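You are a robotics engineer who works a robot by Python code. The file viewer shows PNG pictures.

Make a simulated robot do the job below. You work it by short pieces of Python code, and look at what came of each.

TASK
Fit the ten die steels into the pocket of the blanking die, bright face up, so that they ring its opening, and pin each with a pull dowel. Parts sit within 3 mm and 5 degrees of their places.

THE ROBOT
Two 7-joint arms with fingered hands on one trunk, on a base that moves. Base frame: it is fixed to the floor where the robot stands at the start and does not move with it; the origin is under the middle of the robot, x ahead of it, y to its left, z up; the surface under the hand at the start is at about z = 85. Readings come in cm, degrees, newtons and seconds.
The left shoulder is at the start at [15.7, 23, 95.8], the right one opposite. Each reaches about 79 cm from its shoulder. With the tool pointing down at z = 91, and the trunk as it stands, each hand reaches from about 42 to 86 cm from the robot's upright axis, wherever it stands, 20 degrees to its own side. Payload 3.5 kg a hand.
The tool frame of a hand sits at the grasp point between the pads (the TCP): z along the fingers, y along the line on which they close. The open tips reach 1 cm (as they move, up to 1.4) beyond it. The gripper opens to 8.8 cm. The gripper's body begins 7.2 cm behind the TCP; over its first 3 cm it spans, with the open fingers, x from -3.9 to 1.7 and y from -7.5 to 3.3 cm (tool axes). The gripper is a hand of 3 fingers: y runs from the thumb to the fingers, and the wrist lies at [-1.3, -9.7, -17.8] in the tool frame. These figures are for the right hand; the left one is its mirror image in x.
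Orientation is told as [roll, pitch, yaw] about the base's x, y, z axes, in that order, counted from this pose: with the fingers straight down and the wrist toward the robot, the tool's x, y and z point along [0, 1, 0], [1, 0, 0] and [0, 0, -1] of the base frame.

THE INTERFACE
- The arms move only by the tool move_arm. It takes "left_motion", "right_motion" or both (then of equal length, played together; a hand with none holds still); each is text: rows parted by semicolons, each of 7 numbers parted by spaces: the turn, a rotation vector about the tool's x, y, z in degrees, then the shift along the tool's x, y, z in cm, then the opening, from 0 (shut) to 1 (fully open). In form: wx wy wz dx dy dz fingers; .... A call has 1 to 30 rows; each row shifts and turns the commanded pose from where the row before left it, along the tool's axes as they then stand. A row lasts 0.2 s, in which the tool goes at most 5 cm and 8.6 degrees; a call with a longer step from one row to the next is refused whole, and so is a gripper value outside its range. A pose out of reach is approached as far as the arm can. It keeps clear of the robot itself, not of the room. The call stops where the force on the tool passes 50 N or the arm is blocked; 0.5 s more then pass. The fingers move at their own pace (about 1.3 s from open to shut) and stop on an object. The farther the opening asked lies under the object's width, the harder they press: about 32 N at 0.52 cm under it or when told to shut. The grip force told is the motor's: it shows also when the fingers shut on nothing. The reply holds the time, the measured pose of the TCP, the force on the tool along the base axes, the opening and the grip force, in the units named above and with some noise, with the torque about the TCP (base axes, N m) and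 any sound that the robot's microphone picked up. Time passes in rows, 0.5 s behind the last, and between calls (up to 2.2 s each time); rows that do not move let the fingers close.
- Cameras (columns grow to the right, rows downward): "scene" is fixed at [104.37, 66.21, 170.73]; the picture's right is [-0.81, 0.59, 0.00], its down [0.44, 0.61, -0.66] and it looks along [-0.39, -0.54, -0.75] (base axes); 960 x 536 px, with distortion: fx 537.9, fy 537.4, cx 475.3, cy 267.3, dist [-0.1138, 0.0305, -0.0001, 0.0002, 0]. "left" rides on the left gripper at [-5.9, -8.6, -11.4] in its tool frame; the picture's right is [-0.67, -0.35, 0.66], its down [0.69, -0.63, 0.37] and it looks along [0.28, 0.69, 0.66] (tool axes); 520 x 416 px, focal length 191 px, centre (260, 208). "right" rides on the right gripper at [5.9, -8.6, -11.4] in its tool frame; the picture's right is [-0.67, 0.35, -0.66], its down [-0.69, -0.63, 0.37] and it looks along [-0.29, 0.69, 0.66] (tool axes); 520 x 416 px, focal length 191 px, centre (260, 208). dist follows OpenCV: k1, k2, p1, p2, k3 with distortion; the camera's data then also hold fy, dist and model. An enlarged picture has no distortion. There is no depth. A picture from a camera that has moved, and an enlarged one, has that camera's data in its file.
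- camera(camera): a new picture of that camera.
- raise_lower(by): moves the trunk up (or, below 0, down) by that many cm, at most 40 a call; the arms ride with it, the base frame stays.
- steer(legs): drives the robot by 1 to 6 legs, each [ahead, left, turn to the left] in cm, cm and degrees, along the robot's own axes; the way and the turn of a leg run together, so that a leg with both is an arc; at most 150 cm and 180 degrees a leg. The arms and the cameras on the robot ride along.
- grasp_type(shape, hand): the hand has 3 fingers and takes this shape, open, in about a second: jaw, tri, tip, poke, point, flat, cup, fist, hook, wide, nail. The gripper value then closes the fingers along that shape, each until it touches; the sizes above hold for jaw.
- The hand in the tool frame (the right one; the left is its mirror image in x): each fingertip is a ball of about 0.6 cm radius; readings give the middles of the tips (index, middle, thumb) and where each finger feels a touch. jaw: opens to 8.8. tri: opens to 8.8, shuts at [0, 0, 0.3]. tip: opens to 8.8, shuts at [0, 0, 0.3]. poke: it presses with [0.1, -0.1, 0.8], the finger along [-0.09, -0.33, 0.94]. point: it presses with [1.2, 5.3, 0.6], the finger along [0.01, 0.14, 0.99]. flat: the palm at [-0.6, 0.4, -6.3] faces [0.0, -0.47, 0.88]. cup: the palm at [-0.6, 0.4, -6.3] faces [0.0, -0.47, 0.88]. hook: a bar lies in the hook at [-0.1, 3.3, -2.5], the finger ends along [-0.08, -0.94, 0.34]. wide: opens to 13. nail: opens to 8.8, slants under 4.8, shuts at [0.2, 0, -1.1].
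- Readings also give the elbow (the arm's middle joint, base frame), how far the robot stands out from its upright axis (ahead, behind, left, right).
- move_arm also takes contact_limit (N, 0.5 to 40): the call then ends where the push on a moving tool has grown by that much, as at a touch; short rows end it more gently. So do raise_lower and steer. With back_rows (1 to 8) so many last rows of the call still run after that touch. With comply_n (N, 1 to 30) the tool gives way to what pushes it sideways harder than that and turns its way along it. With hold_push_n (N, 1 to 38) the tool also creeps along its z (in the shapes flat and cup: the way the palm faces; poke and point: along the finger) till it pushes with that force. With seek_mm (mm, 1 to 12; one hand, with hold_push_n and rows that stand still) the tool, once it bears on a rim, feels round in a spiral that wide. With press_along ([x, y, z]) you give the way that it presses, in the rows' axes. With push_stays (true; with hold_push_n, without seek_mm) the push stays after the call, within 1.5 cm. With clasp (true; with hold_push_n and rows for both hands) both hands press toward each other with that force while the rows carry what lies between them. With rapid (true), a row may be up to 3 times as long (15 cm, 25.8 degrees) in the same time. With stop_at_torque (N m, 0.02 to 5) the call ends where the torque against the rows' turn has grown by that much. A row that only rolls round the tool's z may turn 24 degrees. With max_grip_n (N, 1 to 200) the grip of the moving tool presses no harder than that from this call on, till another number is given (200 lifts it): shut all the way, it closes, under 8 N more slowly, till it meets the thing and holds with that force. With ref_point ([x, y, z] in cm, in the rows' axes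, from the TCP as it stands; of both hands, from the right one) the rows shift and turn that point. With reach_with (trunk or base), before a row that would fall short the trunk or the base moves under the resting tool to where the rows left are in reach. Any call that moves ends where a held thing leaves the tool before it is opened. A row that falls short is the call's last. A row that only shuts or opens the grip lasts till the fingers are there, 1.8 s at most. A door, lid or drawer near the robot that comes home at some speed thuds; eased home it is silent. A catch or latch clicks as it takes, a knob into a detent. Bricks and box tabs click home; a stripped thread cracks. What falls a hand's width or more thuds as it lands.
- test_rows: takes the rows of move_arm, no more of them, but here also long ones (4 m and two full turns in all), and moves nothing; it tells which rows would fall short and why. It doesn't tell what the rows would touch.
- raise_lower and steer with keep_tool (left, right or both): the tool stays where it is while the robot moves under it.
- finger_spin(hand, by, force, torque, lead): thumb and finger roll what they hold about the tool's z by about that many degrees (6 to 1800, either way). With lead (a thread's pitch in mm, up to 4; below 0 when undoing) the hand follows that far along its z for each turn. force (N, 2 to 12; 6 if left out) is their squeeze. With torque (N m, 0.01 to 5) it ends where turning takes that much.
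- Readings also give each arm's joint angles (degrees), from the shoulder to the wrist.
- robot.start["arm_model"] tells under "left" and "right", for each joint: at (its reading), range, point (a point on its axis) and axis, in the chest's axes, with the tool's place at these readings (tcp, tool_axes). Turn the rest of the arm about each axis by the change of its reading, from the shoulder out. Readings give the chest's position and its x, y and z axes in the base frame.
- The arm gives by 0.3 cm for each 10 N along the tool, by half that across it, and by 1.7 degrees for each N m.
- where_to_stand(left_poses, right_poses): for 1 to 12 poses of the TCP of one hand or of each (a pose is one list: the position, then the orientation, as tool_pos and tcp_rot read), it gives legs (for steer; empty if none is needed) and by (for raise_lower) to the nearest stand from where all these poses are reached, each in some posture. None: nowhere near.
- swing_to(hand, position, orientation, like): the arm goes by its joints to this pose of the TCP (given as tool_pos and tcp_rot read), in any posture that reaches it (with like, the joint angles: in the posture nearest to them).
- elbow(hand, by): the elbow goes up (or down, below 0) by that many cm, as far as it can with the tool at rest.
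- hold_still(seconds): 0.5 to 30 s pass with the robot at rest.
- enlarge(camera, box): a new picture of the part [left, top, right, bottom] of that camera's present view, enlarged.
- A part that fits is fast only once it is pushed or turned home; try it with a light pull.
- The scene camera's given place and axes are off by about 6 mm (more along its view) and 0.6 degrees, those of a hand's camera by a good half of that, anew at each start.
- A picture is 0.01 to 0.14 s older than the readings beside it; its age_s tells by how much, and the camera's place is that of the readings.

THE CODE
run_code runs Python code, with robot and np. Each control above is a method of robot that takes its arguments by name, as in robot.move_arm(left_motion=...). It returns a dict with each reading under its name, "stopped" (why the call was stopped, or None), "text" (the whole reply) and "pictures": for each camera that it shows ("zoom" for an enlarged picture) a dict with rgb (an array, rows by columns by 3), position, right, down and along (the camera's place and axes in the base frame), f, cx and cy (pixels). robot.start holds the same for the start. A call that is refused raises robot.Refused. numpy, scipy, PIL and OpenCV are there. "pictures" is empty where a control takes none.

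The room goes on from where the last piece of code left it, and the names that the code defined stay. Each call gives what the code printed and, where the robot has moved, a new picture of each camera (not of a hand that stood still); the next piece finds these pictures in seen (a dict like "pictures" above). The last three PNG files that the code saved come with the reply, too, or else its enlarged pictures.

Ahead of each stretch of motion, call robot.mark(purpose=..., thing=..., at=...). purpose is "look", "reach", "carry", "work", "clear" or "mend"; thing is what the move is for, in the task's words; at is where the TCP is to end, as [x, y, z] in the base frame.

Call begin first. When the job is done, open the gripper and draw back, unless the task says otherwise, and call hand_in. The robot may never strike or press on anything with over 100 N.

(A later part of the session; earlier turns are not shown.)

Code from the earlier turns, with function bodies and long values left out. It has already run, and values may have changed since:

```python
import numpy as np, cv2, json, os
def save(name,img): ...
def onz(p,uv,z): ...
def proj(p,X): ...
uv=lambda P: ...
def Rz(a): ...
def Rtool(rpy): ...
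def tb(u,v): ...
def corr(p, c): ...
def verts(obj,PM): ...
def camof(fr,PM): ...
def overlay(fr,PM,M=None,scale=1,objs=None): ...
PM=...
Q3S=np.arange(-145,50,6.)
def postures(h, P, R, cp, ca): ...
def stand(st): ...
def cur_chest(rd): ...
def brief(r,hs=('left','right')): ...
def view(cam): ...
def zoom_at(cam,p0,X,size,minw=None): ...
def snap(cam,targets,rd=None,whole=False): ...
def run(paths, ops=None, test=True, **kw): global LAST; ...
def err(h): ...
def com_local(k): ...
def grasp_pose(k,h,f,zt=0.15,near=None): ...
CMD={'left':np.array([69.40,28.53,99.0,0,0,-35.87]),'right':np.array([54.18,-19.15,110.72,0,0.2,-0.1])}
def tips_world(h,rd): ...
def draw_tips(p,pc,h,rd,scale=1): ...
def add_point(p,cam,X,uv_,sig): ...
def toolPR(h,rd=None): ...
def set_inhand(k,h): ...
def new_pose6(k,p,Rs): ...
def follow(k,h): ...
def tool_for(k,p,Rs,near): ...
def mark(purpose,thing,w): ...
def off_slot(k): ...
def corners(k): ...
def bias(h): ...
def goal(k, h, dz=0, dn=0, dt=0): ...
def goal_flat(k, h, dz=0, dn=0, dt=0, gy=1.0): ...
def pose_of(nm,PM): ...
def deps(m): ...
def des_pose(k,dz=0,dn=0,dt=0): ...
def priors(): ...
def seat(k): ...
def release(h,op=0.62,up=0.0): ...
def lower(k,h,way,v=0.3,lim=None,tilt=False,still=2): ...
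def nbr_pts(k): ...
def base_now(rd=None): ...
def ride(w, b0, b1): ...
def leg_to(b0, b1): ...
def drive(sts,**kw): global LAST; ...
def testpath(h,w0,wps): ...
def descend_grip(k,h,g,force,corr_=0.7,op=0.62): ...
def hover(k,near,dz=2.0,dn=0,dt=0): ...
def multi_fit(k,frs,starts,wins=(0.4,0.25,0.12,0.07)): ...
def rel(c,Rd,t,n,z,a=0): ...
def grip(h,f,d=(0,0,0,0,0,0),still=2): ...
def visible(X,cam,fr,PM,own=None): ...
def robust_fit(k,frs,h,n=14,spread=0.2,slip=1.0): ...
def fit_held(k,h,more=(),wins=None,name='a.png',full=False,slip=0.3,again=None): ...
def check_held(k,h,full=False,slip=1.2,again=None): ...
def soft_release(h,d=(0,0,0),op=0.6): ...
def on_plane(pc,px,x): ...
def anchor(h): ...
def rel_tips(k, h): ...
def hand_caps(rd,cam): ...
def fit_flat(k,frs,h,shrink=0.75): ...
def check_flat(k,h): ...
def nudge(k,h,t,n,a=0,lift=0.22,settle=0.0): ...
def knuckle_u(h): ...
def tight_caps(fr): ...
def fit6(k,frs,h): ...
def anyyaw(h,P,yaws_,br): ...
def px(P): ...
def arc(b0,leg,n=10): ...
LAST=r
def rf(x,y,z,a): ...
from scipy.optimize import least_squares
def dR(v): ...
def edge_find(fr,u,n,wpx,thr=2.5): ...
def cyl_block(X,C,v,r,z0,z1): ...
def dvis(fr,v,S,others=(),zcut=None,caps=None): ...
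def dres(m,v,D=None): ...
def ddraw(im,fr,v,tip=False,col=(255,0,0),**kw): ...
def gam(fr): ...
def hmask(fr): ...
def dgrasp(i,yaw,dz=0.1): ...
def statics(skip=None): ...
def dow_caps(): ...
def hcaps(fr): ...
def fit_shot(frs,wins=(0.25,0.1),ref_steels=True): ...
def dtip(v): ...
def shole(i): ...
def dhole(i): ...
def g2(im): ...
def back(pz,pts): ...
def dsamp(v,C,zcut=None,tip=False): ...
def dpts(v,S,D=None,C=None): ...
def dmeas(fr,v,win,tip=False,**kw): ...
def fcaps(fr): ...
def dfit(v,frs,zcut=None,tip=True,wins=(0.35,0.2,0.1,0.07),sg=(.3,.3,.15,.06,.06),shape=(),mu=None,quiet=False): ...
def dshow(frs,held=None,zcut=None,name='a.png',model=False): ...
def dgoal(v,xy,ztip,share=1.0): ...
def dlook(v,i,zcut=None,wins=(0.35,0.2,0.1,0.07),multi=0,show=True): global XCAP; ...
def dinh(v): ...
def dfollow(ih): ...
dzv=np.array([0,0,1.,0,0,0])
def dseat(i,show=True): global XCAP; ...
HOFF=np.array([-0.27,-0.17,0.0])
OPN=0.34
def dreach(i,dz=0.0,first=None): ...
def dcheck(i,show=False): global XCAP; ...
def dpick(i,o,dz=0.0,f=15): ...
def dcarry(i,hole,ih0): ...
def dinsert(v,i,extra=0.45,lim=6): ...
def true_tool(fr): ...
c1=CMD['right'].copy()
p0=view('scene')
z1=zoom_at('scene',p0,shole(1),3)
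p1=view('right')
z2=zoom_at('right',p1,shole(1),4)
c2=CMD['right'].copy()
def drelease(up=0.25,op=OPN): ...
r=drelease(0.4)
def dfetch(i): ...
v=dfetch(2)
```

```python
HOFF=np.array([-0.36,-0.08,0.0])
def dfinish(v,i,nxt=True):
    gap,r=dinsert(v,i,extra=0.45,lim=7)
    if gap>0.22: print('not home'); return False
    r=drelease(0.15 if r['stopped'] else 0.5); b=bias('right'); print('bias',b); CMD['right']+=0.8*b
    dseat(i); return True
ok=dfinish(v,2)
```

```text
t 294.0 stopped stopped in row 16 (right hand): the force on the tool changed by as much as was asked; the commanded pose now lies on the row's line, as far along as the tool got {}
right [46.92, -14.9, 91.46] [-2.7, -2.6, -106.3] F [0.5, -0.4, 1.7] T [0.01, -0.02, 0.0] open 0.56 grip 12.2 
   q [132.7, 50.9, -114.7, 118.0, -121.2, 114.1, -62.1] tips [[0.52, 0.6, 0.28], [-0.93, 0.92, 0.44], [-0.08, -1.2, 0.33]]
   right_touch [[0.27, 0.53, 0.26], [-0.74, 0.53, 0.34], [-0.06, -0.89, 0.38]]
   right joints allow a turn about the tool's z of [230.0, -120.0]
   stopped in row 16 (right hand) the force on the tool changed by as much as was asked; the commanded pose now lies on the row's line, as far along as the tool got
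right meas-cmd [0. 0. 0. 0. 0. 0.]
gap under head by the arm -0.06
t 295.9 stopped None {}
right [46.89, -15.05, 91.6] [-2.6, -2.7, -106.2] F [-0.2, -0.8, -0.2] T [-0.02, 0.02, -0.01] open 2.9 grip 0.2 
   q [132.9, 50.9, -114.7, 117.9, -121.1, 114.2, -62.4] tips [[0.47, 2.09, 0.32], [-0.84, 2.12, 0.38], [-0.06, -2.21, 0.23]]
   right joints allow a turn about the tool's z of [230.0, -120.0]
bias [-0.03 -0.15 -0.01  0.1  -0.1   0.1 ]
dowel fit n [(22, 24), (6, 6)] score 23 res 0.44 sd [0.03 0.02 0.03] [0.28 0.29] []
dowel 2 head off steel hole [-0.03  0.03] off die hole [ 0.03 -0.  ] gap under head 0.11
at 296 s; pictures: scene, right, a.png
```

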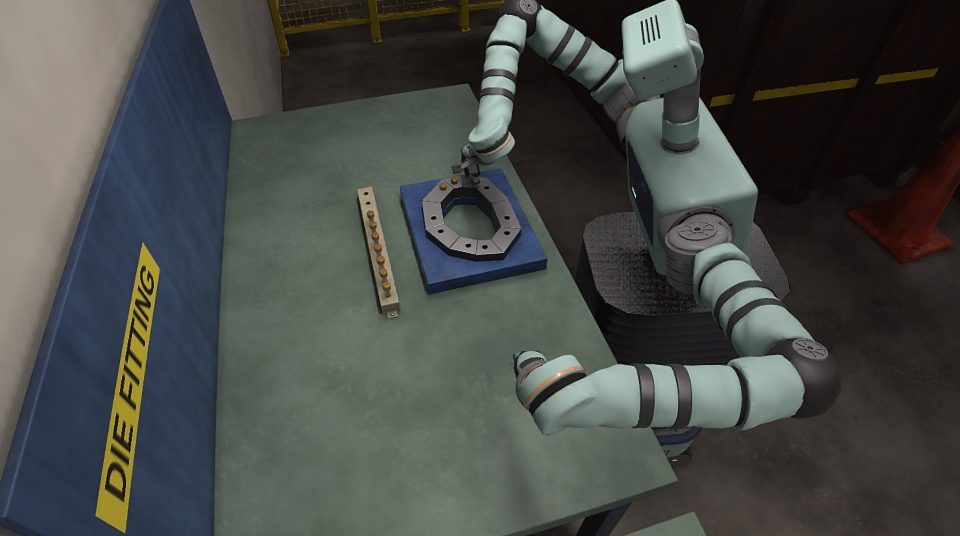

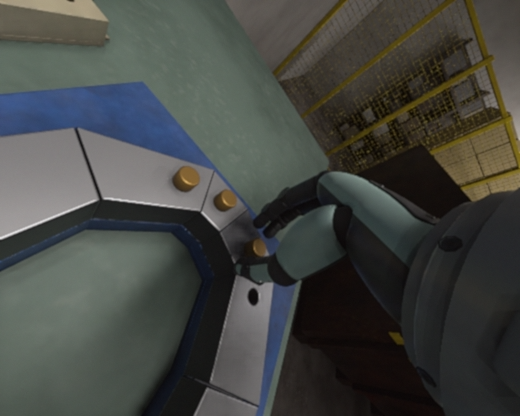

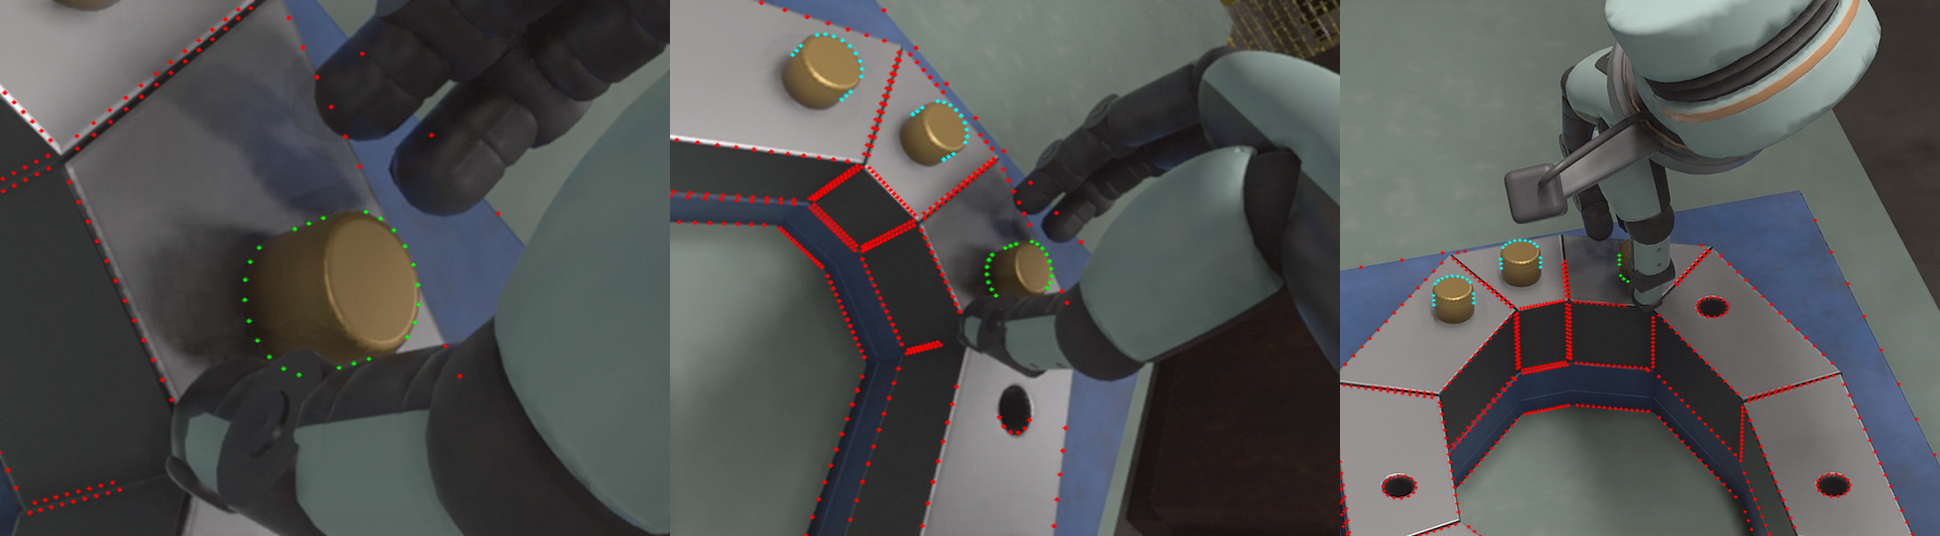

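```python
v=dfetch(3)
```

```text
t 299.1 stopped None {}
right [72.03, -18.8, 90.97] [-0.2, 0.1, -64.0] F [0.3, 0.0, 0.3] T [0.0, 0.0, -0.01] open 2.9 grip 0.0 
   q [120.1, 29.9, -109.0, 62.3, -119.9, 81.8, -111.2] tips [[0.47, 2.09, 0.32], [-0.84, 2.12, 0.38], [-0.06, -2.21, 0.23]]
   right joints allow a turn about the tool's z of [30.0, -60.0]
right meas-cmd [-0.03  0.07 -0.03 -0.2   0.1   0.  ]
shot (180, 0.8685489089609698) head in tool [-0.39  0.02  0.01]
shift [ 0.02 -0.1  -0.04]
t 301.0 stopped None {}
right [72.05, -18.9, 90.89] [-0.2, 0.0, -64.0] F [-0.4, -0.5, 0.0] T [-0.04, -0.01, -0.02] open 0.64 grip 10.1 
   q [119.9, 29.9, -109.0, 62.2, -119.9, 81.7, -111.3] tips [[0.49, 0.44, 0.15], [-1.0, 1.1, 0.39], [0.11, -1.07, 0.15]]
   left_mean force [-0.05, 0.16, -0.07]
   right_mean force [-0.18, -0.12, 0.18]
   right_touch [[0.12, 0.23, 0.28], [-0.85, 0.7, 0.43], [-0.11, -0.56, 0.28]]
   right joints allow a turn about the tool's z of [30.0, -60.0]
t 304.9 stopped stopped in row 18 (right hand): the held thing left the tool; the commanded pose is now the measured one {}
right [45.84, -11.67, 97.92] [0.0, -0.1, -117.3] F [0.3, -0.1, 0.6] T [0.04, 0.0, 0.01] open 0.0 grip 11.9 
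   q [141.1, 52.2, -110.3, 117.0, -111.4, 122.2, -59.2] tips [[0.52, 0.2, 0.28], [-0.96, 0.3, 0.39], [-0.2, -0.53, 0.29]]
   right joints allow a turn about the tool's z of [210.0, -130.0]
   stopped in row 18 (right hand) the held thing left the tool; the commanded pose is now the measured one
right meas-cmd [0. 0. 0. 0. 0. 0.]
[15, 14, 14, 13, 13, 13]
dowel fit n [(16, 31), (14, 42)] score 15 res 0.99 sd [0.03 0.02 0.03] [0.24 0.29] []
shot (742, 0.503348682943384) tool true-meas [ 0.08 -0.07 -0.05] in hand: head [-0.44 -0.32 -0.44] tip [-0.2  -0.35  5.27]
tilt [-0.91 -2.37] tip off steel hole [0.59 0.1  2.32] off die hole [0.7  0.07] head off [0.36 0.19] gap under head 6.88
at 305 s; pictures: scene, right, a.png
```

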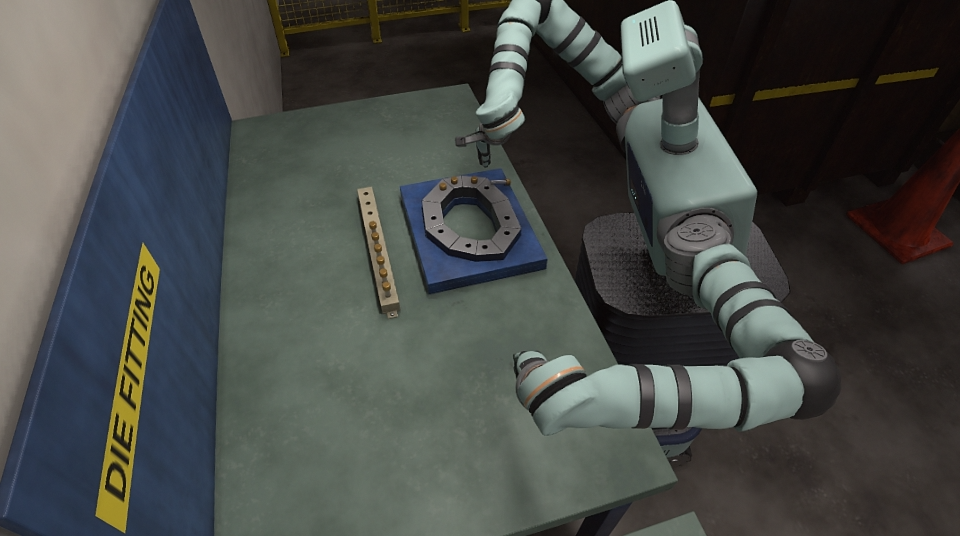

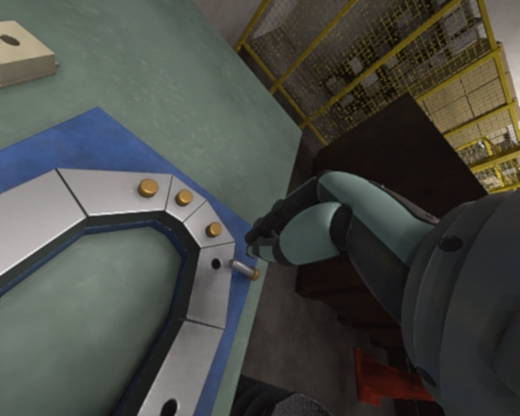

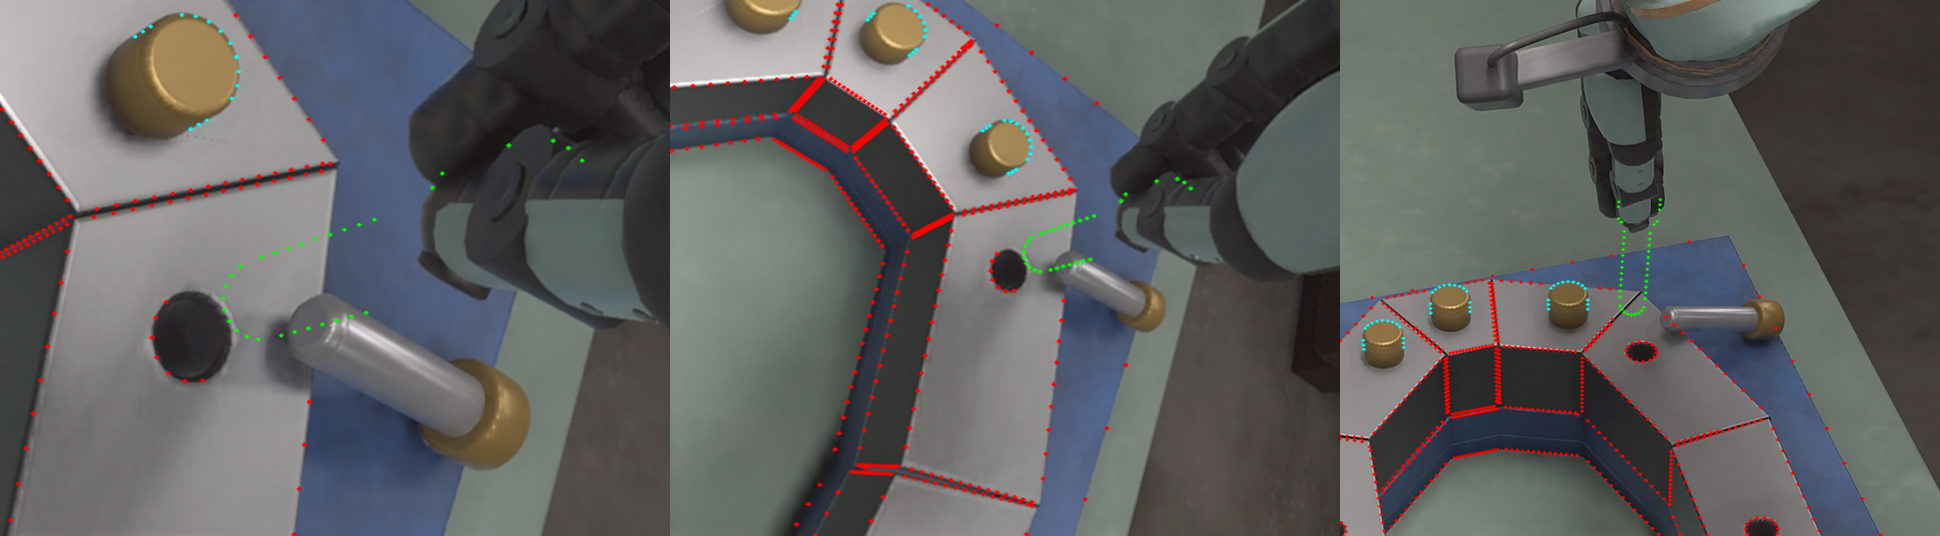

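```python
XCAP=[]
X0=np.r_[tb(43,3),89.8]
rr=snap('right',[(X0,8),(shole(3),16),(np.r_[PM['H'].reshape(-1,2).mean(0),90],22)]); sc=snap('scene',[(X0,4)]); lf=snap('left',[(X0,10)])
save('a.png',np.hstack([cv2.resize(gam(f),(int(f['p']['rgb'].shape[1]*700/f['p']['rgb'].shape[0]),700),interpolation=cv2.INTER_CUBIC)[:,(200 if f['cam']=='scene' else 0):(1050 if f['cam']=='scene' else 900)] for f in [rr[0],sc[0]]]))
save('b.png',cv2.resize(gam(lf[0]),None,fx=2,fy=2,interpolation=cv2.INTER_CUBIC))
print(fit_shot(rr))
```

```text
(579, 0.532633272446681)
at 305 s; pictures: a.png, b.png
```

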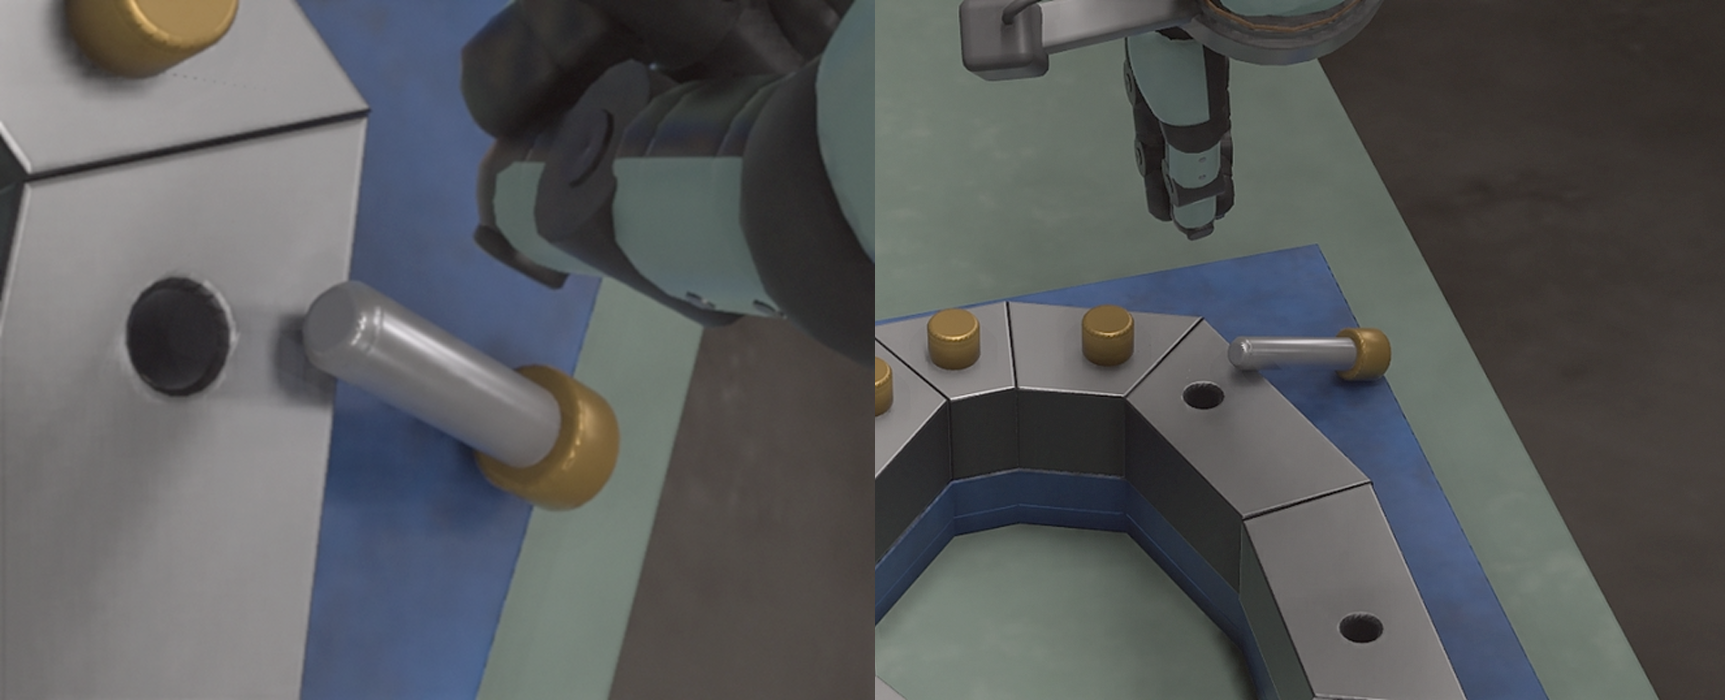

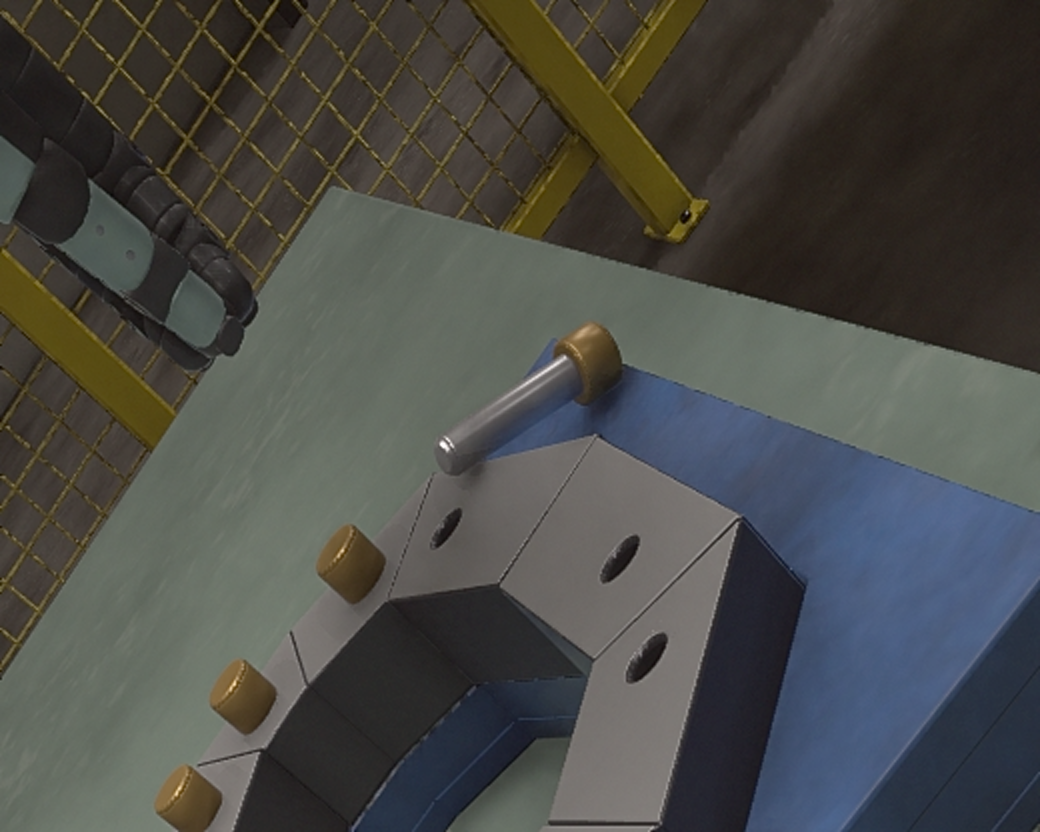

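```python
def tri(obs,X0):
    f=lambda X:np.concatenate([(proj(camof(fr,PM),X)[0]-u)/camof(fr,PM)['f']*np.linalg.norm(X-camof(fr,PM)['position']) for fr,u in obs])
    s=least_squares(f,X0); return s.x,np.abs(s.fun).max()
print(fit_shot(lf))
Tp,e1=tri([(rr[0],(196,191)),(sc[0],(430.3,270.3)),(lf[0],(223.5,228))],X0); Hc,e2=tri([(rr[0],(325.7,259.7)),(sc[0],(528.3,270.3)),(lf[0],(294,182))],X0)
print(Tp,e1,Hc,e2,np.linalg.norm(Tp-Hc))
a=(Hc-Tp)/np.linalg.norm(Hc-Tp); ax=np.cross([0,0,1],a); rv=ax/np.linalg.norm(ax)*np.arccos(a[2])
vf=np.r_[Hc+0.58*a,rv[:2]]
for fr in (rr[0],sc[0],lf[0]): fr['dmask']=None
# outline of the lying dowel: sides of head and shaft only
for win in (0.2,0.1,0.07):
    MM=[]
    for fr in (rr[0],sc[0],lf[0]):
        m=dmeas(fr,vf,win); keep=(m['S'][:,0]==1)|(m['S'][:,0]==3); MM.append({k:(x[keep] if isinstance(x,np.ndarray) and len(x)==len(keep) else x) for k,x in m.items()})
    s=least_squares(lambda x:np.concatenate([dres(m,x) for m in MM]+[[((x[:3]-0.58*dR(x)[:,2]-Hc)@a)/0.02,((dtip(x)-Tp)@a)/0.03]]),vf,loss='cauchy'); vf=s.x
af=-dR(vf)[:,2]; print(vf,'axis head->tip',af,'elev',np.degrees(np.arcsin(af[2])),'azim base',np.degrees(np.arctan2(af[1],af[0])),'top uv',uv(vf[:2]),'tip',dtip(vf),uv(dtip(vf)[:2]))
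print('block',uv(verts('die',PM)[70:74,:2]),PM['zd'])
ims=[cv2.resize(ddraw(overlay(fr,PM),fr,vf,col=(0,255,0)),(int(fr['p']['rgb'].shape[1]*536/fr['p']['rgb'].shape[0]),536)) for fr in (rr[0],sc[0],lf[0])]; ims[1]=ims[1][:,200:760]; save('a.png',np.hstack(ims))
```

```text
(295, 0.5264359643840639)
[ 43.87 -11.71  91.08] 0.07733427114283557 [ 39.36 -11.31  89.2 ] 0.04643606093262945 4.905059565934049
[ 38.83 -11.24  88.97  -0.18  -1.96] axis head->tip [ 0.92 -0.08  0.39] elev 22.658742201097215 azim base -5.224071332293239 top uv [[40.34  2.72]] tip [ 44.09 -11.72  91.17] [[45.44  4.07]]
block [[40.06 -3.99]
 [40.03 28.01]
 [65.61 28.04]
 [65.65 -3.96]] [87.05 88.19  0.52]
at 305 s; pictures: a.png
```

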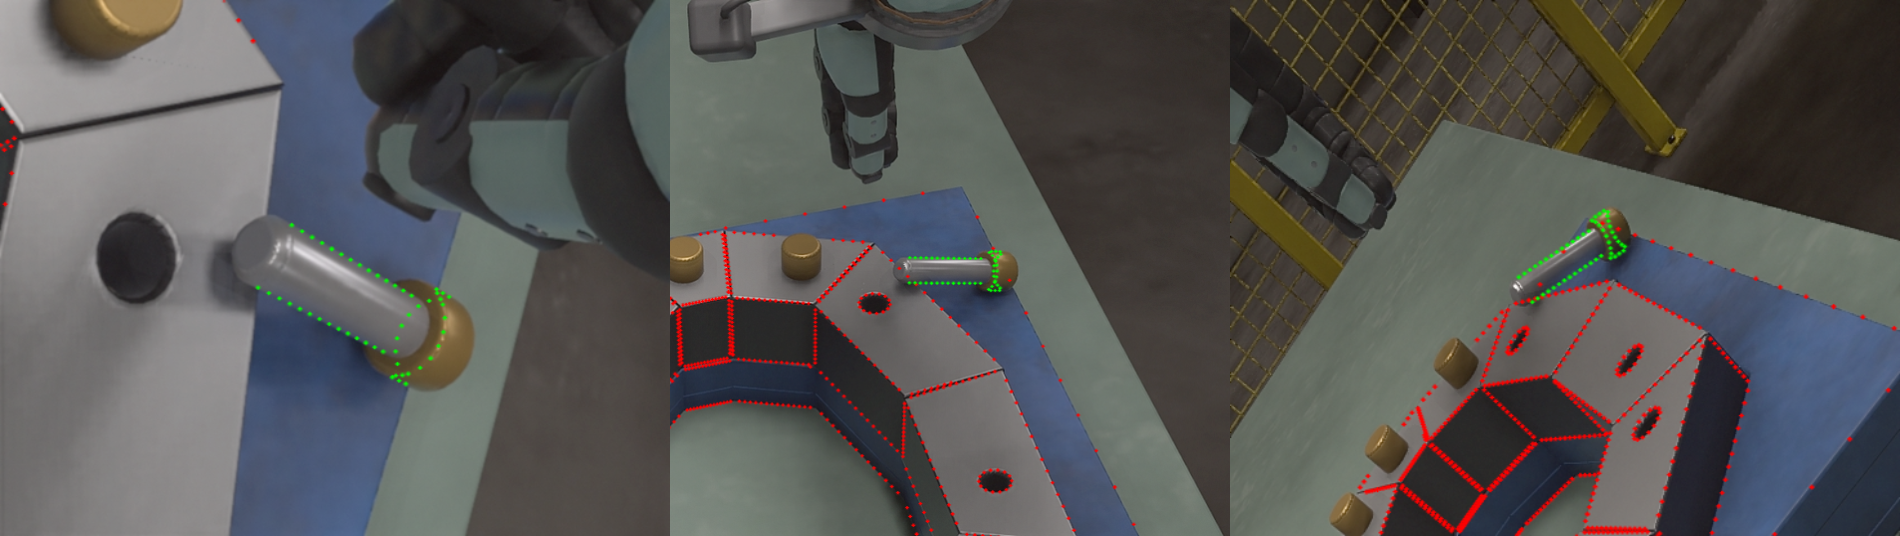

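```python
def dp6(h,W,cp,ca,q0=None,b=1,zmin=97):
    W=np.array(W,float); q,mg,cl,E=postures(h,W[:,:3],np.array([Rtool(w[3:]) for w in W]),cp,ca); n=len(W)
    sc=np.minimum(mg,np.minimum(cl*5,(E[...,2]-zmin)*5)[...,None]); v=sc[0,:,b].copy(); back_=[]
    if q0 is not None: v=np.where(np.abs(q[0,:,b,2]-q0[2])<10,v,-99)
    for i in range(1,n):
        dq=np.abs(q[i,:,None,b]-q[i-1,None,:,b]); ok=(dq.max(-1)<45)&(dq[...,2]<13)
        c=np.where(ok,v[None,:],-99)-0.002*dq.sum(-1); back_.append(c.argmax(1)); v=np.minimum(c.max(1),sc[i,:,b])
    js=[v.argmax()]
    for bk in back_[::-1]: js.append(bk[js[-1]])
    js=js[::-1]; I=np.arange(n); return v.max(),q[I,js,b],mg[I,js,b],cl[I,js],E[I,js]
cp,ca=cur_chest(LAST)
yawf=np.degrees(np.arctan2(af[1],af[0]))-90; rollf=np.degrees(np.arcsin(af[2])); Rf=Rtool([rollf,0,yawf]); print(Rf[:,0],af)
SF=2.42   # distance of the TCP from the head's top, along the dowel
gF=np.r_[vf[:3]+SF*af-Rf@[0,-0.05,0.25],rollf,0,yawf]; print(gF,CMD['left'])
def allpost(h,w):
    q,mg,cl,E=postures(h,np.array([w[:3]]),Rtool(w[3:])[None],cp,ca)
    for i in range(0,len(Q3S),2):
        for bb in (0,1):
            if mg[0,i,bb]>5: print(bb,q[0,i,bb].round(0),'mg %.0f cl %.1f elbow uv'%(mg[0,i,bb],cl[0,i]),uv(E[0,i,:2])[0].round(),E[0,i,2].round())
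print('pick'); allpost('left',gF)
for hole,yw in ((6,-10),(6,-30),(5,10)):
    print('hole',hole,yw); allpost('left',np.r_[shole(hole)[:2],92.3,-90,0,yw])
```

```text
[ 0.92 -0.08  0.39] [ 0.92 -0.08  0.39]
[ 40.96 -11.48  90.13  22.66   0.   -95.22] [  75.25   39.33  100.      0.      0.   -113.1 ]
pick
0 [ 165.    1. -121.  103.   79.  -28.   95.] mg 5 cl -4.8 elbow uv [32. 30.] 129.0
1 [ 165.    1. -121.  103. -116.   28.  -99.] mg 5 cl -4.8 elbow uv [32. 30.] 129.0
0 [ 149.    9. -109.  104.   81.  -49.   89.] mg 21 cl -1.5 elbow uv [40. 32.] 126.0
1 [ 149.    9. -109.  104. -124.   49. -116.] mg 21 cl -1.5 elbow uv [40. 32.] 126.0
0 [134.  12. -97. 104.  81. -67.  85.] mg 35 cl 0.9 elbow uv [45. 34.] 121.0
1 [ 134.   12.  -97.  104. -136.   67. -131.] mg 28 cl 0.9 elbow uv [45. 34.] 121.0
0 [120.  13. -85. 104.  80. -84.  82.] mg 36 cl 2.8 elbow uv [49. 35.] 114.0
1 [ 120.   13.  -85.  104. -149.   84. -146.] mg 15 cl 2.8 elbow uv [49. 35.] 114.0
0 [ 105.   10.  -73.  104.   78. -101.   78.] mg 33 cl 3.9 elbow uv [50. 35.] 107.0
0 [  90.    3.  -61.  103.   73. -118.   73.] mg 26 cl 3.9 elbow uv [48. 35.] 98.0
0 [  73.   -9.  -49.  102.   63. -132.   61.] mg 14 cl 2.2 elbow uv [42. 33.] 91.0
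1 [ 73.  -9. -49. 102. 146. 132. 145.] mg 14 cl 2.2 elbow uv [42. 33.] 91.0
hole 6 -10
0 [ 21.  34. -37. 139.  -7. -49. 149.] mg 5 cl 9.4 elbow uv [32. 64.] 80.0
1 [ 21.  34. -37. 139. 147.  49. -57.] mg 5 cl 9.4 elbow uv [32. 64.] 80.0
0 [ 10.  14. -25. 138.  13. -44. 111.] mg 6 cl 7.4 elbow uv [24. 57.] 76.0
0 [ -1. -17. -13. 137.  43. -55.  64.] mg 6 cl -0.7 elbow uv [15. 43.] 77.0
hole 6 -30
0 [ 110.   58. -133.  132.  -35.  -79. -104.] mg 12 cl 11.2 elbow uv [52. 60.] 113.0
1 [ 110.   58. -133.  132.  100.   79.   31.] mg 12 cl 11.2 elbow uv [52. 60.] 113.0
0 [ 100.   64. -121.  133.  -39.  -68. -114.] mg 11 cl 12.4 elbow uv [51. 63.] 110.0
1 [ 100.   64. -121.  133.  103.   68.   29.] mg 11 cl 12.4 elbow uv [51. 63.] 110.0
0 [  90.   67. -109.  133.  -41.  -60. -122.] mg 11 cl 13.2 elbow uv [50. 66.] 107.0
1 [  90.   67. -109.  133.  107.   60.   26.] mg 11 cl 13.2 elbow uv [50. 66.] 107.0
0 [  80.   69.  -97.  133.  -42.  -52. -130.] mg 11 cl 13.8 elbow uv [48. 68.] 104.0
1 [ 80.  69. -97. 133. 111.  52.  23.] mg 11 cl 13.8 elbow uv [48. 68.] 104.0
0 [  69.   69.  -85.  133.  -41.  -45. -138.] mg 11 cl 14.2 elbow uv [47. 69.] 101.0
1 [ 69.  69. -85. 133. 115.  45.  18.] mg 11 cl 14.2 elbow uv [47. 69.] 101.0
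0 [  59.   67.  -73.  133.  -39.  -38. -148.] mg 11 cl 14.4 elbow uv [45. 70.] 98.0
1 [ 59.  67. -73. 133. 122.  38.  12.] mg 11 cl 14.4 elbow uv [45. 70.] 98.0
0 [  49.   64.  -61.  133.  -33.  -31. -162.] mg 10 cl 14.4 elbow uv [43. 71.] 95.0
1 [ 49.  64. -61. 133. 131.  31.   2.] mg 11 cl 14.4 elbow uv [43. 71.] 95.0
1 [ 39.  59. -49. 132. 148.  25. -16.] mg 12 cl 14.1 elbow uv [41. 71.] 91.0
0 [ 30.  50. -37. 132.   8. -22. 141.] mg 12 cl 13.3 elbow uv [37. 69.] 86.0
0 [ 21.  37. -25. 131.  43. -29. 101.] mg 13 cl 11.5 elbow uv [33. 66.] 81.0
1 [  21.   37.  -25.  131. -151.   29.  -94.] mg 13 cl 11.5 elbow uv [33. 66.] 81.0
0 [ 15.  17. -13. 131.  65. -47.  76.] mg 13 cl 8.1 elbow uv [27. 58.] 77.0
1 [  15.   17.  -13.  131. -140.   47. -128.] mg 13 cl 8.1 elbow uv [27. 58.] 77.0
0 [ 12.  -7.  -1. 131.  74. -72.  65.] mg 13 cl 2.8 elbow uv [22. 47.] 76.0
1 [  12.   -7.   -1.  131. -145.   72. -155.] mg 13 cl 2.8 elbow uv [22. 47.] 76.0
hole 5 10
0 [ 142.  -10. -133.  137.  108. -154.  -18.] mg 7 cl -3.2 elbow uv [38. 26.] 118.0
1 [ 142.  -10. -133.  137.  158.  154.   32.] mg 6 cl -3.2 elbow uv [38. 26.] 118.0
1 [ 41.  25. -73. 139.  89. 112. -62.] mg 5 cl 1.1 elbow uv [39. 56.] 81.0
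1 [ 22.  17. -61. 138.  96.  86. -63.] mg 6 cl 1.1 elbow uv [29. 56.] 76.0
0 [ -4.  -3. -49. 137. -44. -50. 134.] mg 7 cl -1.6 elbow uv [13. 50.] 77.0
1 [ -4.  -3. -49. 137. 110.  50. -72.] mg 7 cl -1.6 elbow uv [13. 50.] 77.0
at 305 s; pictures: none, as the robot has not moved
```

```python
bN=base_now()
def chest_at(st,dz=0):
    b1=np.array(stand(st)); Rr=Rz(b1[2]-bN[2]); return Rr@(cp-np.r_[bN[:2],0])+np.r_[b1[:2],dz],Rr@ca
def lin(W,step=1.0):
    W=np.array(W,float); d=np.r_[0,np.cumsum(np.maximum(np.linalg.norm(np.diff(W[:,:3],axis=0),axis=1)/6,np.linalg.norm(np.diff(W[:,3:],axis=0),axis=1)/11))]
    t=np.linspace(0,d[-1],int(d[-1]/step)+2); return np.stack([np.interp(t,d,W[:,i]) for i in range(6)],1)
res=[]
import time; t0=time.time()
for st in [(8.56,29.87,-13),(0,30,-13),(-5,30,-13),(0,22,-13),(-5,20,-13),(0,15,-13),(4,22,-13)]:
  for dz in (0,10):
    c_,a_=chest_at(st,dz)
    for hole,yw in ((6,-30),(6,-45),(7,-50),(7,-75),(6,-10),(8,-80)):
        ins=np.r_[shole(hole)[:2],92.3,-90,0,yw]
        W=lin([gF,gF+[0,0,8,0,0,0],ins+[0,0,7,0,0,0],ins])
        s_,q,mg,cl,E=dp6('left',W,c_,a_); res.append((round(s_),st,dz,hole,yw,q[0].round(),q[-1].round(),round(np.abs(q[:,5]).min())))
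print(time.time()-t0)
res.sort(key=lambda x:-x[0])
for x in res[:14]: print(x)
print([x for x in res if x[1][0]==8.56])
```

```text
2.079979419708252
(-1, (-5, 30, -13), 0, 7, -75, array([  93.,   14.,  -61.,   87., -164.,   91.,  173.]), array([ 79.,  31., -55.,  33., -47.,  96., 140.]), 85)
(-4, (-5, 20, -13), 0, 7, -75, array([  88.,   32.,  -61.,  110., -162.,   94.,  175.]), array([ 71.,  43., -49.,  42., -53., 104., 139.]), 91)
(-7, (-5, 30, -13), 10, 7, -50, array([  83.,   11.,  -67.,   83., -170.,   80.,  178.]), array([ 52.,  30., -31.,  60., -56.,  57., 156.]), 57)
(-7, (0, 22, -13), 0, 7, -75, array([  88.,   24.,  -61.,  113., -170.,  104.,  177.]), array([ 66.,  52., -55.,  67., -37.,  83., 146.]), 82)
(-7, (0, 22, -13), 0, 8, -80, array([  88.,   24.,  -61.,  113., -170.,  104.,  177.]), array([ 78.,  24., -25.,  22., -88., 117., 134.]), 104)
(-8, (0, 30, -13), 0, 7, -75, array([  92.,   11.,  -61.,   94., -171.,  100.,  175.]), array([ 70.,  42., -55.,  62., -39.,  76., 151.]), 74)
(-8, (-5, 20, -13), 10, 7, -50, array([  77.,   29.,  -67.,  106., -171.,   85.,  179.]), array([ 43.,  36., -19.,  63., -65.,  70., 155.]), 68)
(-9, (0, 15, -13), 0, 7, -75, array([  86.,   38.,  -61.,  127., -166.,  102.,  180.]), array([ 58.,  56., -43.,  66., -47.,  94., 145.]), 88)
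(-9, (0, 15, -13), 0, 8, -80, array([  86.,   38.,  -61.,  127., -166.,  102.,  180.]), array([ 72.,  34., -31.,  32., -80., 119., 134.]), 100)
(-12, (0, 15, -13), 10, 6, -30, array([ 151.,    4., -145.,  121.,  173.,   42.,  -48.]), array([  94.,   68., -139.,  103.,   65.,   80.,   62.]), 7)
(-14, (0, 22, -13), 10, 7, -75, array([ 62.,  14., -55., 109., 167., 104., 160.]), array([ 60.,   4.,  47.,  48., 178., 154., 110.]), 104)
(-14, (4, 22, -13), 0, 7, -75, array([  87.,   20.,  -61.,  118., -178.,  113.,  176.]), array([ 59.,  56., -49.,  81., -38.,  74., 152.]), 74)
(-14, (4, 22, -13), 0, 8, -80, array([  87.,   20.,  -61.,  118., -178.,  113.,  176.]), array([ 70.,  39., -49.,  54., -51.,  91., 147.]), 89)
(-15, (0, 30, -13), 10, 7, -75, array([  80.,    8.,  -67.,   91., -179.,   90.,  179.]), array([  59.,    7.,   17.,   41., -133.,  118.,  135.]), 90)
[(-21, (8.56, 29.87, -13), 10, 7, -75, array([ 64.,  -4., -61.,  99., 154., 111., 162.]), array([ 51., -19.,  47.,  76., 165., 160., 111.]), 111), (-28, (8.56, 29.87, -13), 10, 6, -30, array([ 121.,    5., -103.,  100., -152.,   69., -125.]), array([  19.,   40.,  -37.,  117., -152.,    4.,  -87.]), 4), (-28, (8.56, 29.87, -13), 10, 6, -45, array([ 121.,    5., -103.,  100., -152.,   69., -125.]), array([  23.,   38.,  -31.,  109.,  -70.,   27., -177.]), 9), (-30, (8.56, 29.87, -13), 0, 6, -45, array([ 120.,   13.,  -85.,  104., -149.,   84., -146.]), array([  39.,   58.,  -43.,  123.,  -76.,    6., -138.]), 6), (-31, (8.56, 29.87, -13), 0, 7, -50, array([ 120.,   13.,  -85.,  104., -149.,   84., -146.]), array([  45.,   54.,  -43.,  112.,  -48.,   17., -171.]), 10), (-41, (8.56, 29.87, -13), 0, 8, -80, array([ 90.,   3., -61., 103., 174., 118., 174.]), array([ 68., -15.,  47.,  64., 176., 148., 130.]), 118), (-41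, (8.56, 29.87, -13), 10, 7, -50, array([ 121.,    5., -103.,  100., -152.,   69., -125.]), array([  26.,   25.,  -19.,   98.,  -86.,   50., -179.]), 24), (-53, (8.56, 29.87, -13), 10, 6, -10, array([ 121.,    5., -103.,  100., -152.,   69., -125.]), array([  -7.,  -10.,  -13.,  122., -138.,   34., -160.]), 34), (-65, (8.56, 29.87, -13), 0, 7, -75, array([ 90.,   3., -61., 103., 174., 118., 174.]), array([ 54., -19.,  41.,  90., 171., 163., 128.]), 118), (-67, (8.56, 29.87, -13), 0, 6, -30, array([ 120.,   13.,  -85.,  104., -149.,   84., -146.]), array([  25.,   44.,  -31.,  132., -165.,   24.,  -73.]), 24), (-99, (8.56, 29.87, -13), 0, 6, -10, array([ 120.,   13.,  -85.,  104., -149.,   84., -146.]), array([  17.,  -23.,   23.,  144., -161.,   91., -163.]), 79), (-99, (8.56, 29.87, -13), 10, 8, -80, array([ 170.,  -23., -145.,   98.,  162.,   17.,    7.]), array([ 66.,  23., -49.,  44., -56.,  86., 140.]), 11)]
at 305 s; pictures: none, as the robot has not moved
```

```python
res=[]
for st in [(8.56,29.87,-13),(4,30,-13),(0,30,-13),(0,22,-13),(4,22,-13)]:
  for dz in (0,10):
    c_,a_=chest_at(st,dz)
    for hole,yw in ((6,-30),(6,-45),(7,-50),(7,-62),(7,-75),(6,-10),(8,-80),(8,-70)):
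        ins=np.r_[shole(hole)[:2],92.3,-90,0,yw]
        W=lin([gF,gF+[0,0,8,0,0,0],ins+[0,0,7,0,0,0],ins])
        s_,q,mg,cl,E=dp6('left',W,c_,a_,b=0); res.append((round(s_),st,dz,hole,yw,q[0].round().tolist(),q[-1].round().tolist(),round(np.abs(q[:,5]).min())))
res.sort(key=lambda x:-x[0])
for x in res[:6]: print(x)
print()
for x in [x for x in res if x[1][0]==8.56 and x[2]==0]: print(x)
Rr_=Rtool([-rollf,0,yawf+180]); gR=np.r_[vf[:3]+SF*af-Rr_@[0,-0.05,0.25],-rollf,0,yawf+180]
res=[]
for st in [(8.56,29.87,-13),(0,30,-13),(-10,30,-13),(0,40,-13),(-10,20,-13)]:
  for dz in (0,10):
    c_,a_=chest_at(st,dz)
    for hole,yw in ((3,-93),(3,-60),(4,-110),(4,-85),(3,267),(3,300),(4,250),(5,210),(5,-150)):
        ins=np.r_[shole(hole)[:2],92.3,90,0,yw]; W=lin([gR,gR+[0,0,8,0,0,0],ins+[0,0,7,0,0,0],ins])
        for b in (0,1):
            s_,q,mg,cl,E=dp6('right',W,c_,a_,b=b); res.append((round(s_),b,st,dz,hole,yw,q[0].round().tolist(),q[-1].round().tolist(),round(np.abs(q[:,5]).min())))
res.sort(key=lambda x:-x[0]); print()
for x in res[:6]: print(x)
```

```text
(7, (4, 30, -13), 10, 8, -70, [84.0, 8.0, -73.0, 95.0, 57.0, -93.0, 63.0], [63.0, 16.0, -25.0, 38.0, 152.0, -86.0, 14.0], 71)
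(6, (4, 22, -13), 10, 8, -80, [79.0, 21.0, -73.0, 114.0, 58.0, -100.0, 67.0], [67.0, 12.0, 17.0, 24.0, 133.0, -128.0, 32.0], 82)
(5, (0, 30, -13), 10, 7, -75, [86.0, 10.0, -73.0, 91.0, 57.0, -86.0, 56.0], [60.0, 22.0, -25.0, 41.0, 159.0, -98.0, 20.0], 78)
(4, (8.56, 29.87, -13), 10, 8, -80, [89.0, 5.0, -79.0, 100.0, 60.0, -97.0, 75.0], [61.0, 18.0, -31.0, 44.0, 158.0, -92.0, 18.0], 71)
(1, (8.56, 29.87, -13), 10, 8, -70, [89.0, 5.0, -79.0, 100.0, 60.0, -97.0, 75.0], [57.0, 27.0, -43.0, 61.0, 162.0, -67.0, 8.0], 59)
(1, (0, 22, -13), 10, 7, -75, [81.0, 24.0, -73.0, 110.0, 58.0, -90.0, 60.0], [54.0, 29.0, -19.0, 47.0, 162.0, -106.0, 26.0], 79)

(-11, (8.56, 29.87, -13), 0, 7, -62, [97.0, 7.0, -67.0, 103.0, 76.0, -109.0, 76.0], [57.0, 57.0, -55.0, 103.0, 175.0, -33.0, -3.0], 31)
(-13, (8.56, 29.87, -13), 0, 7, -75, [97.0, 7.0, -67.0, 103.0, 76.0, -109.0, 76.0], [62.0, 51.0, -55.0, 90.0, 177.0, -55.0, 8.0], 53)
(-14, (8.56, 29.87, -13), 0, 8, -80, [97.0, 7.0, -67.0, 103.0, 76.0, -109.0, 76.0], [72.0, 35.0, -55.0, 64.0, 178.0, -72.0, 15.0], 63)
(-15, (8.56, 29.87, -13), 0, 8, -70, [97.0, 7.0, -67.0, 103.0, 76.0, -109.0, 76.0], [67.0, 41.0, -55.0, 77.0, 173.0, -53.0, 9.0], 49)
(-21, (8.56, 29.87, -13), 0, 7, -50, [97.0, 7.0, -67.0, 103.0, 76.0, -109.0, 76.0], [49.0, 57.0, -49.0, 112.0, 161.0, -14.0, -1.0], 10)
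(-30, (8.56, 29.87, -13), 0, 6, -30, [97.0, 7.0, -67.0, 103.0, 76.0, -109.0, 76.0], [39.0, 59.0, -49.0, 132.0, -19.0, -25.0, 177.0], 25)
(-34, (8.56, 29.87, -13), 0, 6, -45, [97.0, 7.0, -67.0, 103.0, 76.0, -109.0, 76.0], [39.0, 58.0, -43.0, 123.0, 107.0, -6.0, 44.0], 6)
(-99, (8.56, 29.87, -13), 0, 6, -10, [97.0, 7.0, -67.0, 103.0, 76.0, -109.0, 76.0], [17.0, -23.0, 23.0, 144.0, 73.0, -91.0, 71.0], 83)

(33, 1, (-10, 30, -13), 10, 3, -60, [70.0, 55.0, -55.0, 83.0, -89.0, 74.0, 64.0], [82.0, 56.0, -109.0, 98.0, 107.0, 68.0, 37.0], 22)
(30, 1, (-10, 20, -13), 10, 3, -60, [75.0, 47.0, -61.0, 88.0, -94.0, 65.0, 82.0], [89.0, 42.0, -115.0, 100.0, 116.0, 82.0, 24.0], 15)
(28, 1, (0, 40, -13), 10, 3, -60, [44.0, 70.0, -31.0, 97.0, -92.0, 84.0, 54.0], [23.0, 69.0, -43.0, 108.0, 85.0, 32.0, 50.0], 16)
(25, 1, (-10, 30, -13), 0, 3, -60, [91.0, 65.0, -73.0, 87.0, -70.0, 71.0, 66.0], [103.0, 63.0, -121.0, 112.0, 118.0, 69.0, 36.0], 21)
(19, 1, (-10, 20, -13), 0, 3, -60, [94.0, 55.0, -73.0, 92.0, -77.0, 62.0, 85.0], [112.0, 45.0, -127.0, 113.0, 128.0, 87.0, 28.0], 18)
(17, 1, (0, 30, -13), 10, 3, -60, [49.0, 63.0, -37.0, 109.0, -100.0, 76.0, 75.0], [87.0, 61.0, -127.0, 117.0, 97.0, 91.0, 26.0], 19)
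at 305 s; pictures: none, as the robot has not moved
```

```python
res=[]; t0=time.time()
for st in [(u_,v_,-13) for u_ in (0,-5,-10,-15,-20) for v_ in (26,33,40,47)]:
  for dz in (0,8):
    c_,a_=chest_at(st,dz)
    for hole,yw in ((3,-90),(4,-72),(4,-82),(4,-95)):
        ins=np.r_[shole(hole)[:2],92.3,90,0,yw]; W=lin([gR,gR+[0,0,8,0,0,0],ins+[0,0,7,0,0,0],ins])
        s_,q,mg,cl,E=dp6('right',W,c_,a_,b=1); res.append((round(s_),st,dz,hole,yw,q[0].round().tolist(),q[-1].round().tolist(),round(np.abs(q[:,5]).min())))
res.sort(key=lambda x:-x[0]); print(time.time()-t0)
for x in res[:8]: print(x)
print()
for x in [x for x in res if x[2]==0][:12]: print(x)
```

```text
5.843050003051758
(31, (-10, 47, -13), 8, 3, -90, [89.0, 66.0, -91.0, 57.0, -54.0, 85.0, 23.0], [86.0, 65.0, -115.0, 99.0, 123.0, 85.0, 28.0], 22)
(30, (-10, 47, -13), 8, 4, -72, [92.0, 66.0, -97.0, 57.0, -49.0, 84.0, 22.0], [86.0, 62.0, -115.0, 106.0, 113.0, 80.0, 29.0], 20)
(26, (-5, 47, -13), 8, 3, -90, [83.0, 77.0, -85.0, 74.0, -56.0, 79.0, 29.0], [87.0, 70.0, -121.0, 109.0, 116.0, 94.0, 26.0], 20)
(25, (-10, 40, -13), 8, 4, -72, [91.0, 67.0, -91.0, 72.0, -53.0, 71.0, 38.0], [93.0, 51.0, -121.0, 108.0, 117.0, 94.0, 21.0], 19)
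(25, (-10, 47, -13), 8, 4, -82, [92.0, 66.0, -97.0, 57.0, -49.0, 84.0, 22.0], [91.0, 56.0, -121.0, 108.0, 119.0, 98.0, 20.0], 19)
(25, (-15, 33, -13), 8, 4, -72, [94.0, 54.0, -91.0, 64.0, -53.0, 69.0, 44.0], [93.0, 38.0, -115.0, 97.0, 127.0, 91.0, 18.0], 9)
(25, (-15, 40, -13), 8, 3, -90, [92.0, 55.0, -91.0, 52.0, -54.0, 81.0, 31.0], [94.0, 50.0, -121.0, 93.0, 133.0, 90.0, 26.0], 18)
(25, (-15, 40, -13), 8, 4, -72, [92.0, 55.0, -91.0, 52.0, -54.0, 81.0, 31.0], [95.0, 46.0, -121.0, 97.0, 124.0, 85.0, 28.0], 23)

(19, (-15, 40, -13), 0, 4, -72, [100.0, 59.0, -91.0, 55.0, -56.0, 87.0, 35.0], [106.0, 53.0, -121.0, 108.0, 132.0, 82.0, 25.0], 11)
(13, (-10, 47, -13), 0, 3, -90, [97.0, 70.0, -91.0, 60.0, -58.0, 92.0, 27.0], [108.0, 69.0, -133.0, 109.0, 131.0, 86.0, 31.0], 12)
(13, (-10, 47, -13), 0, 4, -72, [97.0, 70.0, -91.0, 60.0, -58.0, 92.0, 27.0], [110.0, 65.0, -133.0, 116.0, 121.0, 83.0, 33.0], 23)
(13, (-15, 33, -13), 0, 4, -72, [102.0, 58.0, -91.0, 67.0, -55.0, 75.0, 48.0], [118.0, 36.0, -133.0, 107.0, 141.0, 95.0, 30.0], 19)
(8, (-15, 47, -13), 0, 4, -82, [98.0, 54.0, -91.0, 33.0, -63.0, 106.0, 16.0], [108.0, 56.0, -127.0, 107.0, 135.0, 87.0, 27.0], 12)
(7, (-5, 47, -13), 0, 4, -72, [92.0, 81.0, -85.0, 77.0, -59.0, 87.0, 33.0], [112.0, 68.0, -139.0, 125.0, 114.0, 92.0, 28.0], 20)
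(7, (-10, 26, -13), 0, 4, -72, [92.0, 62.0, -73.0, 90.0, -72.0, 67.0, 74.0], [123.0, 23.0, -133.0, 114.0, 144.0, 113.0, 24.0], 20)
(7, (-10, 33, -13), 0, 4, -72, [94.0, 68.0, -79.0, 84.0, -64.0, 72.0, 59.0], [122.0, 34.0, -139.0, 118.0, 136.0, 109.0, 28.0], 21)
(7, (-10, 40, -13), 0, 4, -72, [96.0, 71.0, -85.0, 75.0, -59.0, 80.0, 43.0], [117.0, 49.0, -139.0, 118.0, 128.0, 99.0, 29.0], 23)
(7, (-15, 26, -13), 0, 4, -72, [97.0, 54.0, -79.0, 73.0, -67.0, 71.0, 64.0], [118.0, 26.0, -127.0, 103.0, 147.0, 99.0, 23.0], 18)
(7, (-15, 40, -13), 0, 3, -90, [100.0, 59.0, -91.0, 55.0, -56.0, 87.0, 35.0], [116.0, 50.0, -139.0, 102.0, 144.0, 91.0, 34.0], 20)
(7, (-15, 40, -13), 0, 4, -82, [100.0, 59.0, -91.0, 55.0, -56.0, 87.0, 35.0], [120.0, 38.0, -139.0, 108.0, 145.0, 100.0, 32.0], 20)
at 305 s; pictures: none, as the robot has not moved
```

```python
p0=view('scene'); pc=corr(p0,PM['c_scene'])
import inspect
for nm,px_,z in [('cone',(852,213),0),('cone',(903,262),0),('cone',(952,240),0),('cab',(760,190),0),('cab',(850,180),0),('cab',(600,125),0),('table',(697,514),85),('table0',(697,514),70),('benchcorner',(676,483),85)]:
    try: X=onz(pc,px_,z)
    except Exception as e: print(e); break
    print(nm,uv(np.array(X).ravel()[:2]))
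im=gam(dict(p=p0))
def foot(st,z,col):
    b=np.array(stand(st)); P=np.array([(26.5,-27),(26.5,27),(-26.5,27),(-26.5,-27)]); P=(Rz(b[2])[:2,:2]@P.T).T+b[:2]
    cv2.polylines(im,[proj(pc,np.c_[P,[z]*4]).astype(np.int32)],True,col,1)
foot((8.56,29.87,-13),5,(0,255,0)); foot((-10,47,-13),5,(255,0,0))
save('a.png',cv2.resize(im,None,fx=1.6,fy=1.6))
print(LAST['stands out'],LAST['left_elbow'],uv(LAST['left_elbow'][:2]))
```

```text
cone [[-157.41  -34.65]]
cone [[-157.39   -0.1 ]]
cone [[-195.22   -4.7 ]]
cab [[-120.61  -62.23]]
cab [[-176.35  -56.73]]
cab [[ -64.64 -136.56]]
table [[35.25 82.73]]
table0 [[28.2  80.11]]
benchcorner [[36.05 77.27]]
[50.3, 26.4, 59.8, 38.2] [55.28, 63.33, 117.13] [[30.29 78.42]]
at 305 s; pictures: a.png
```

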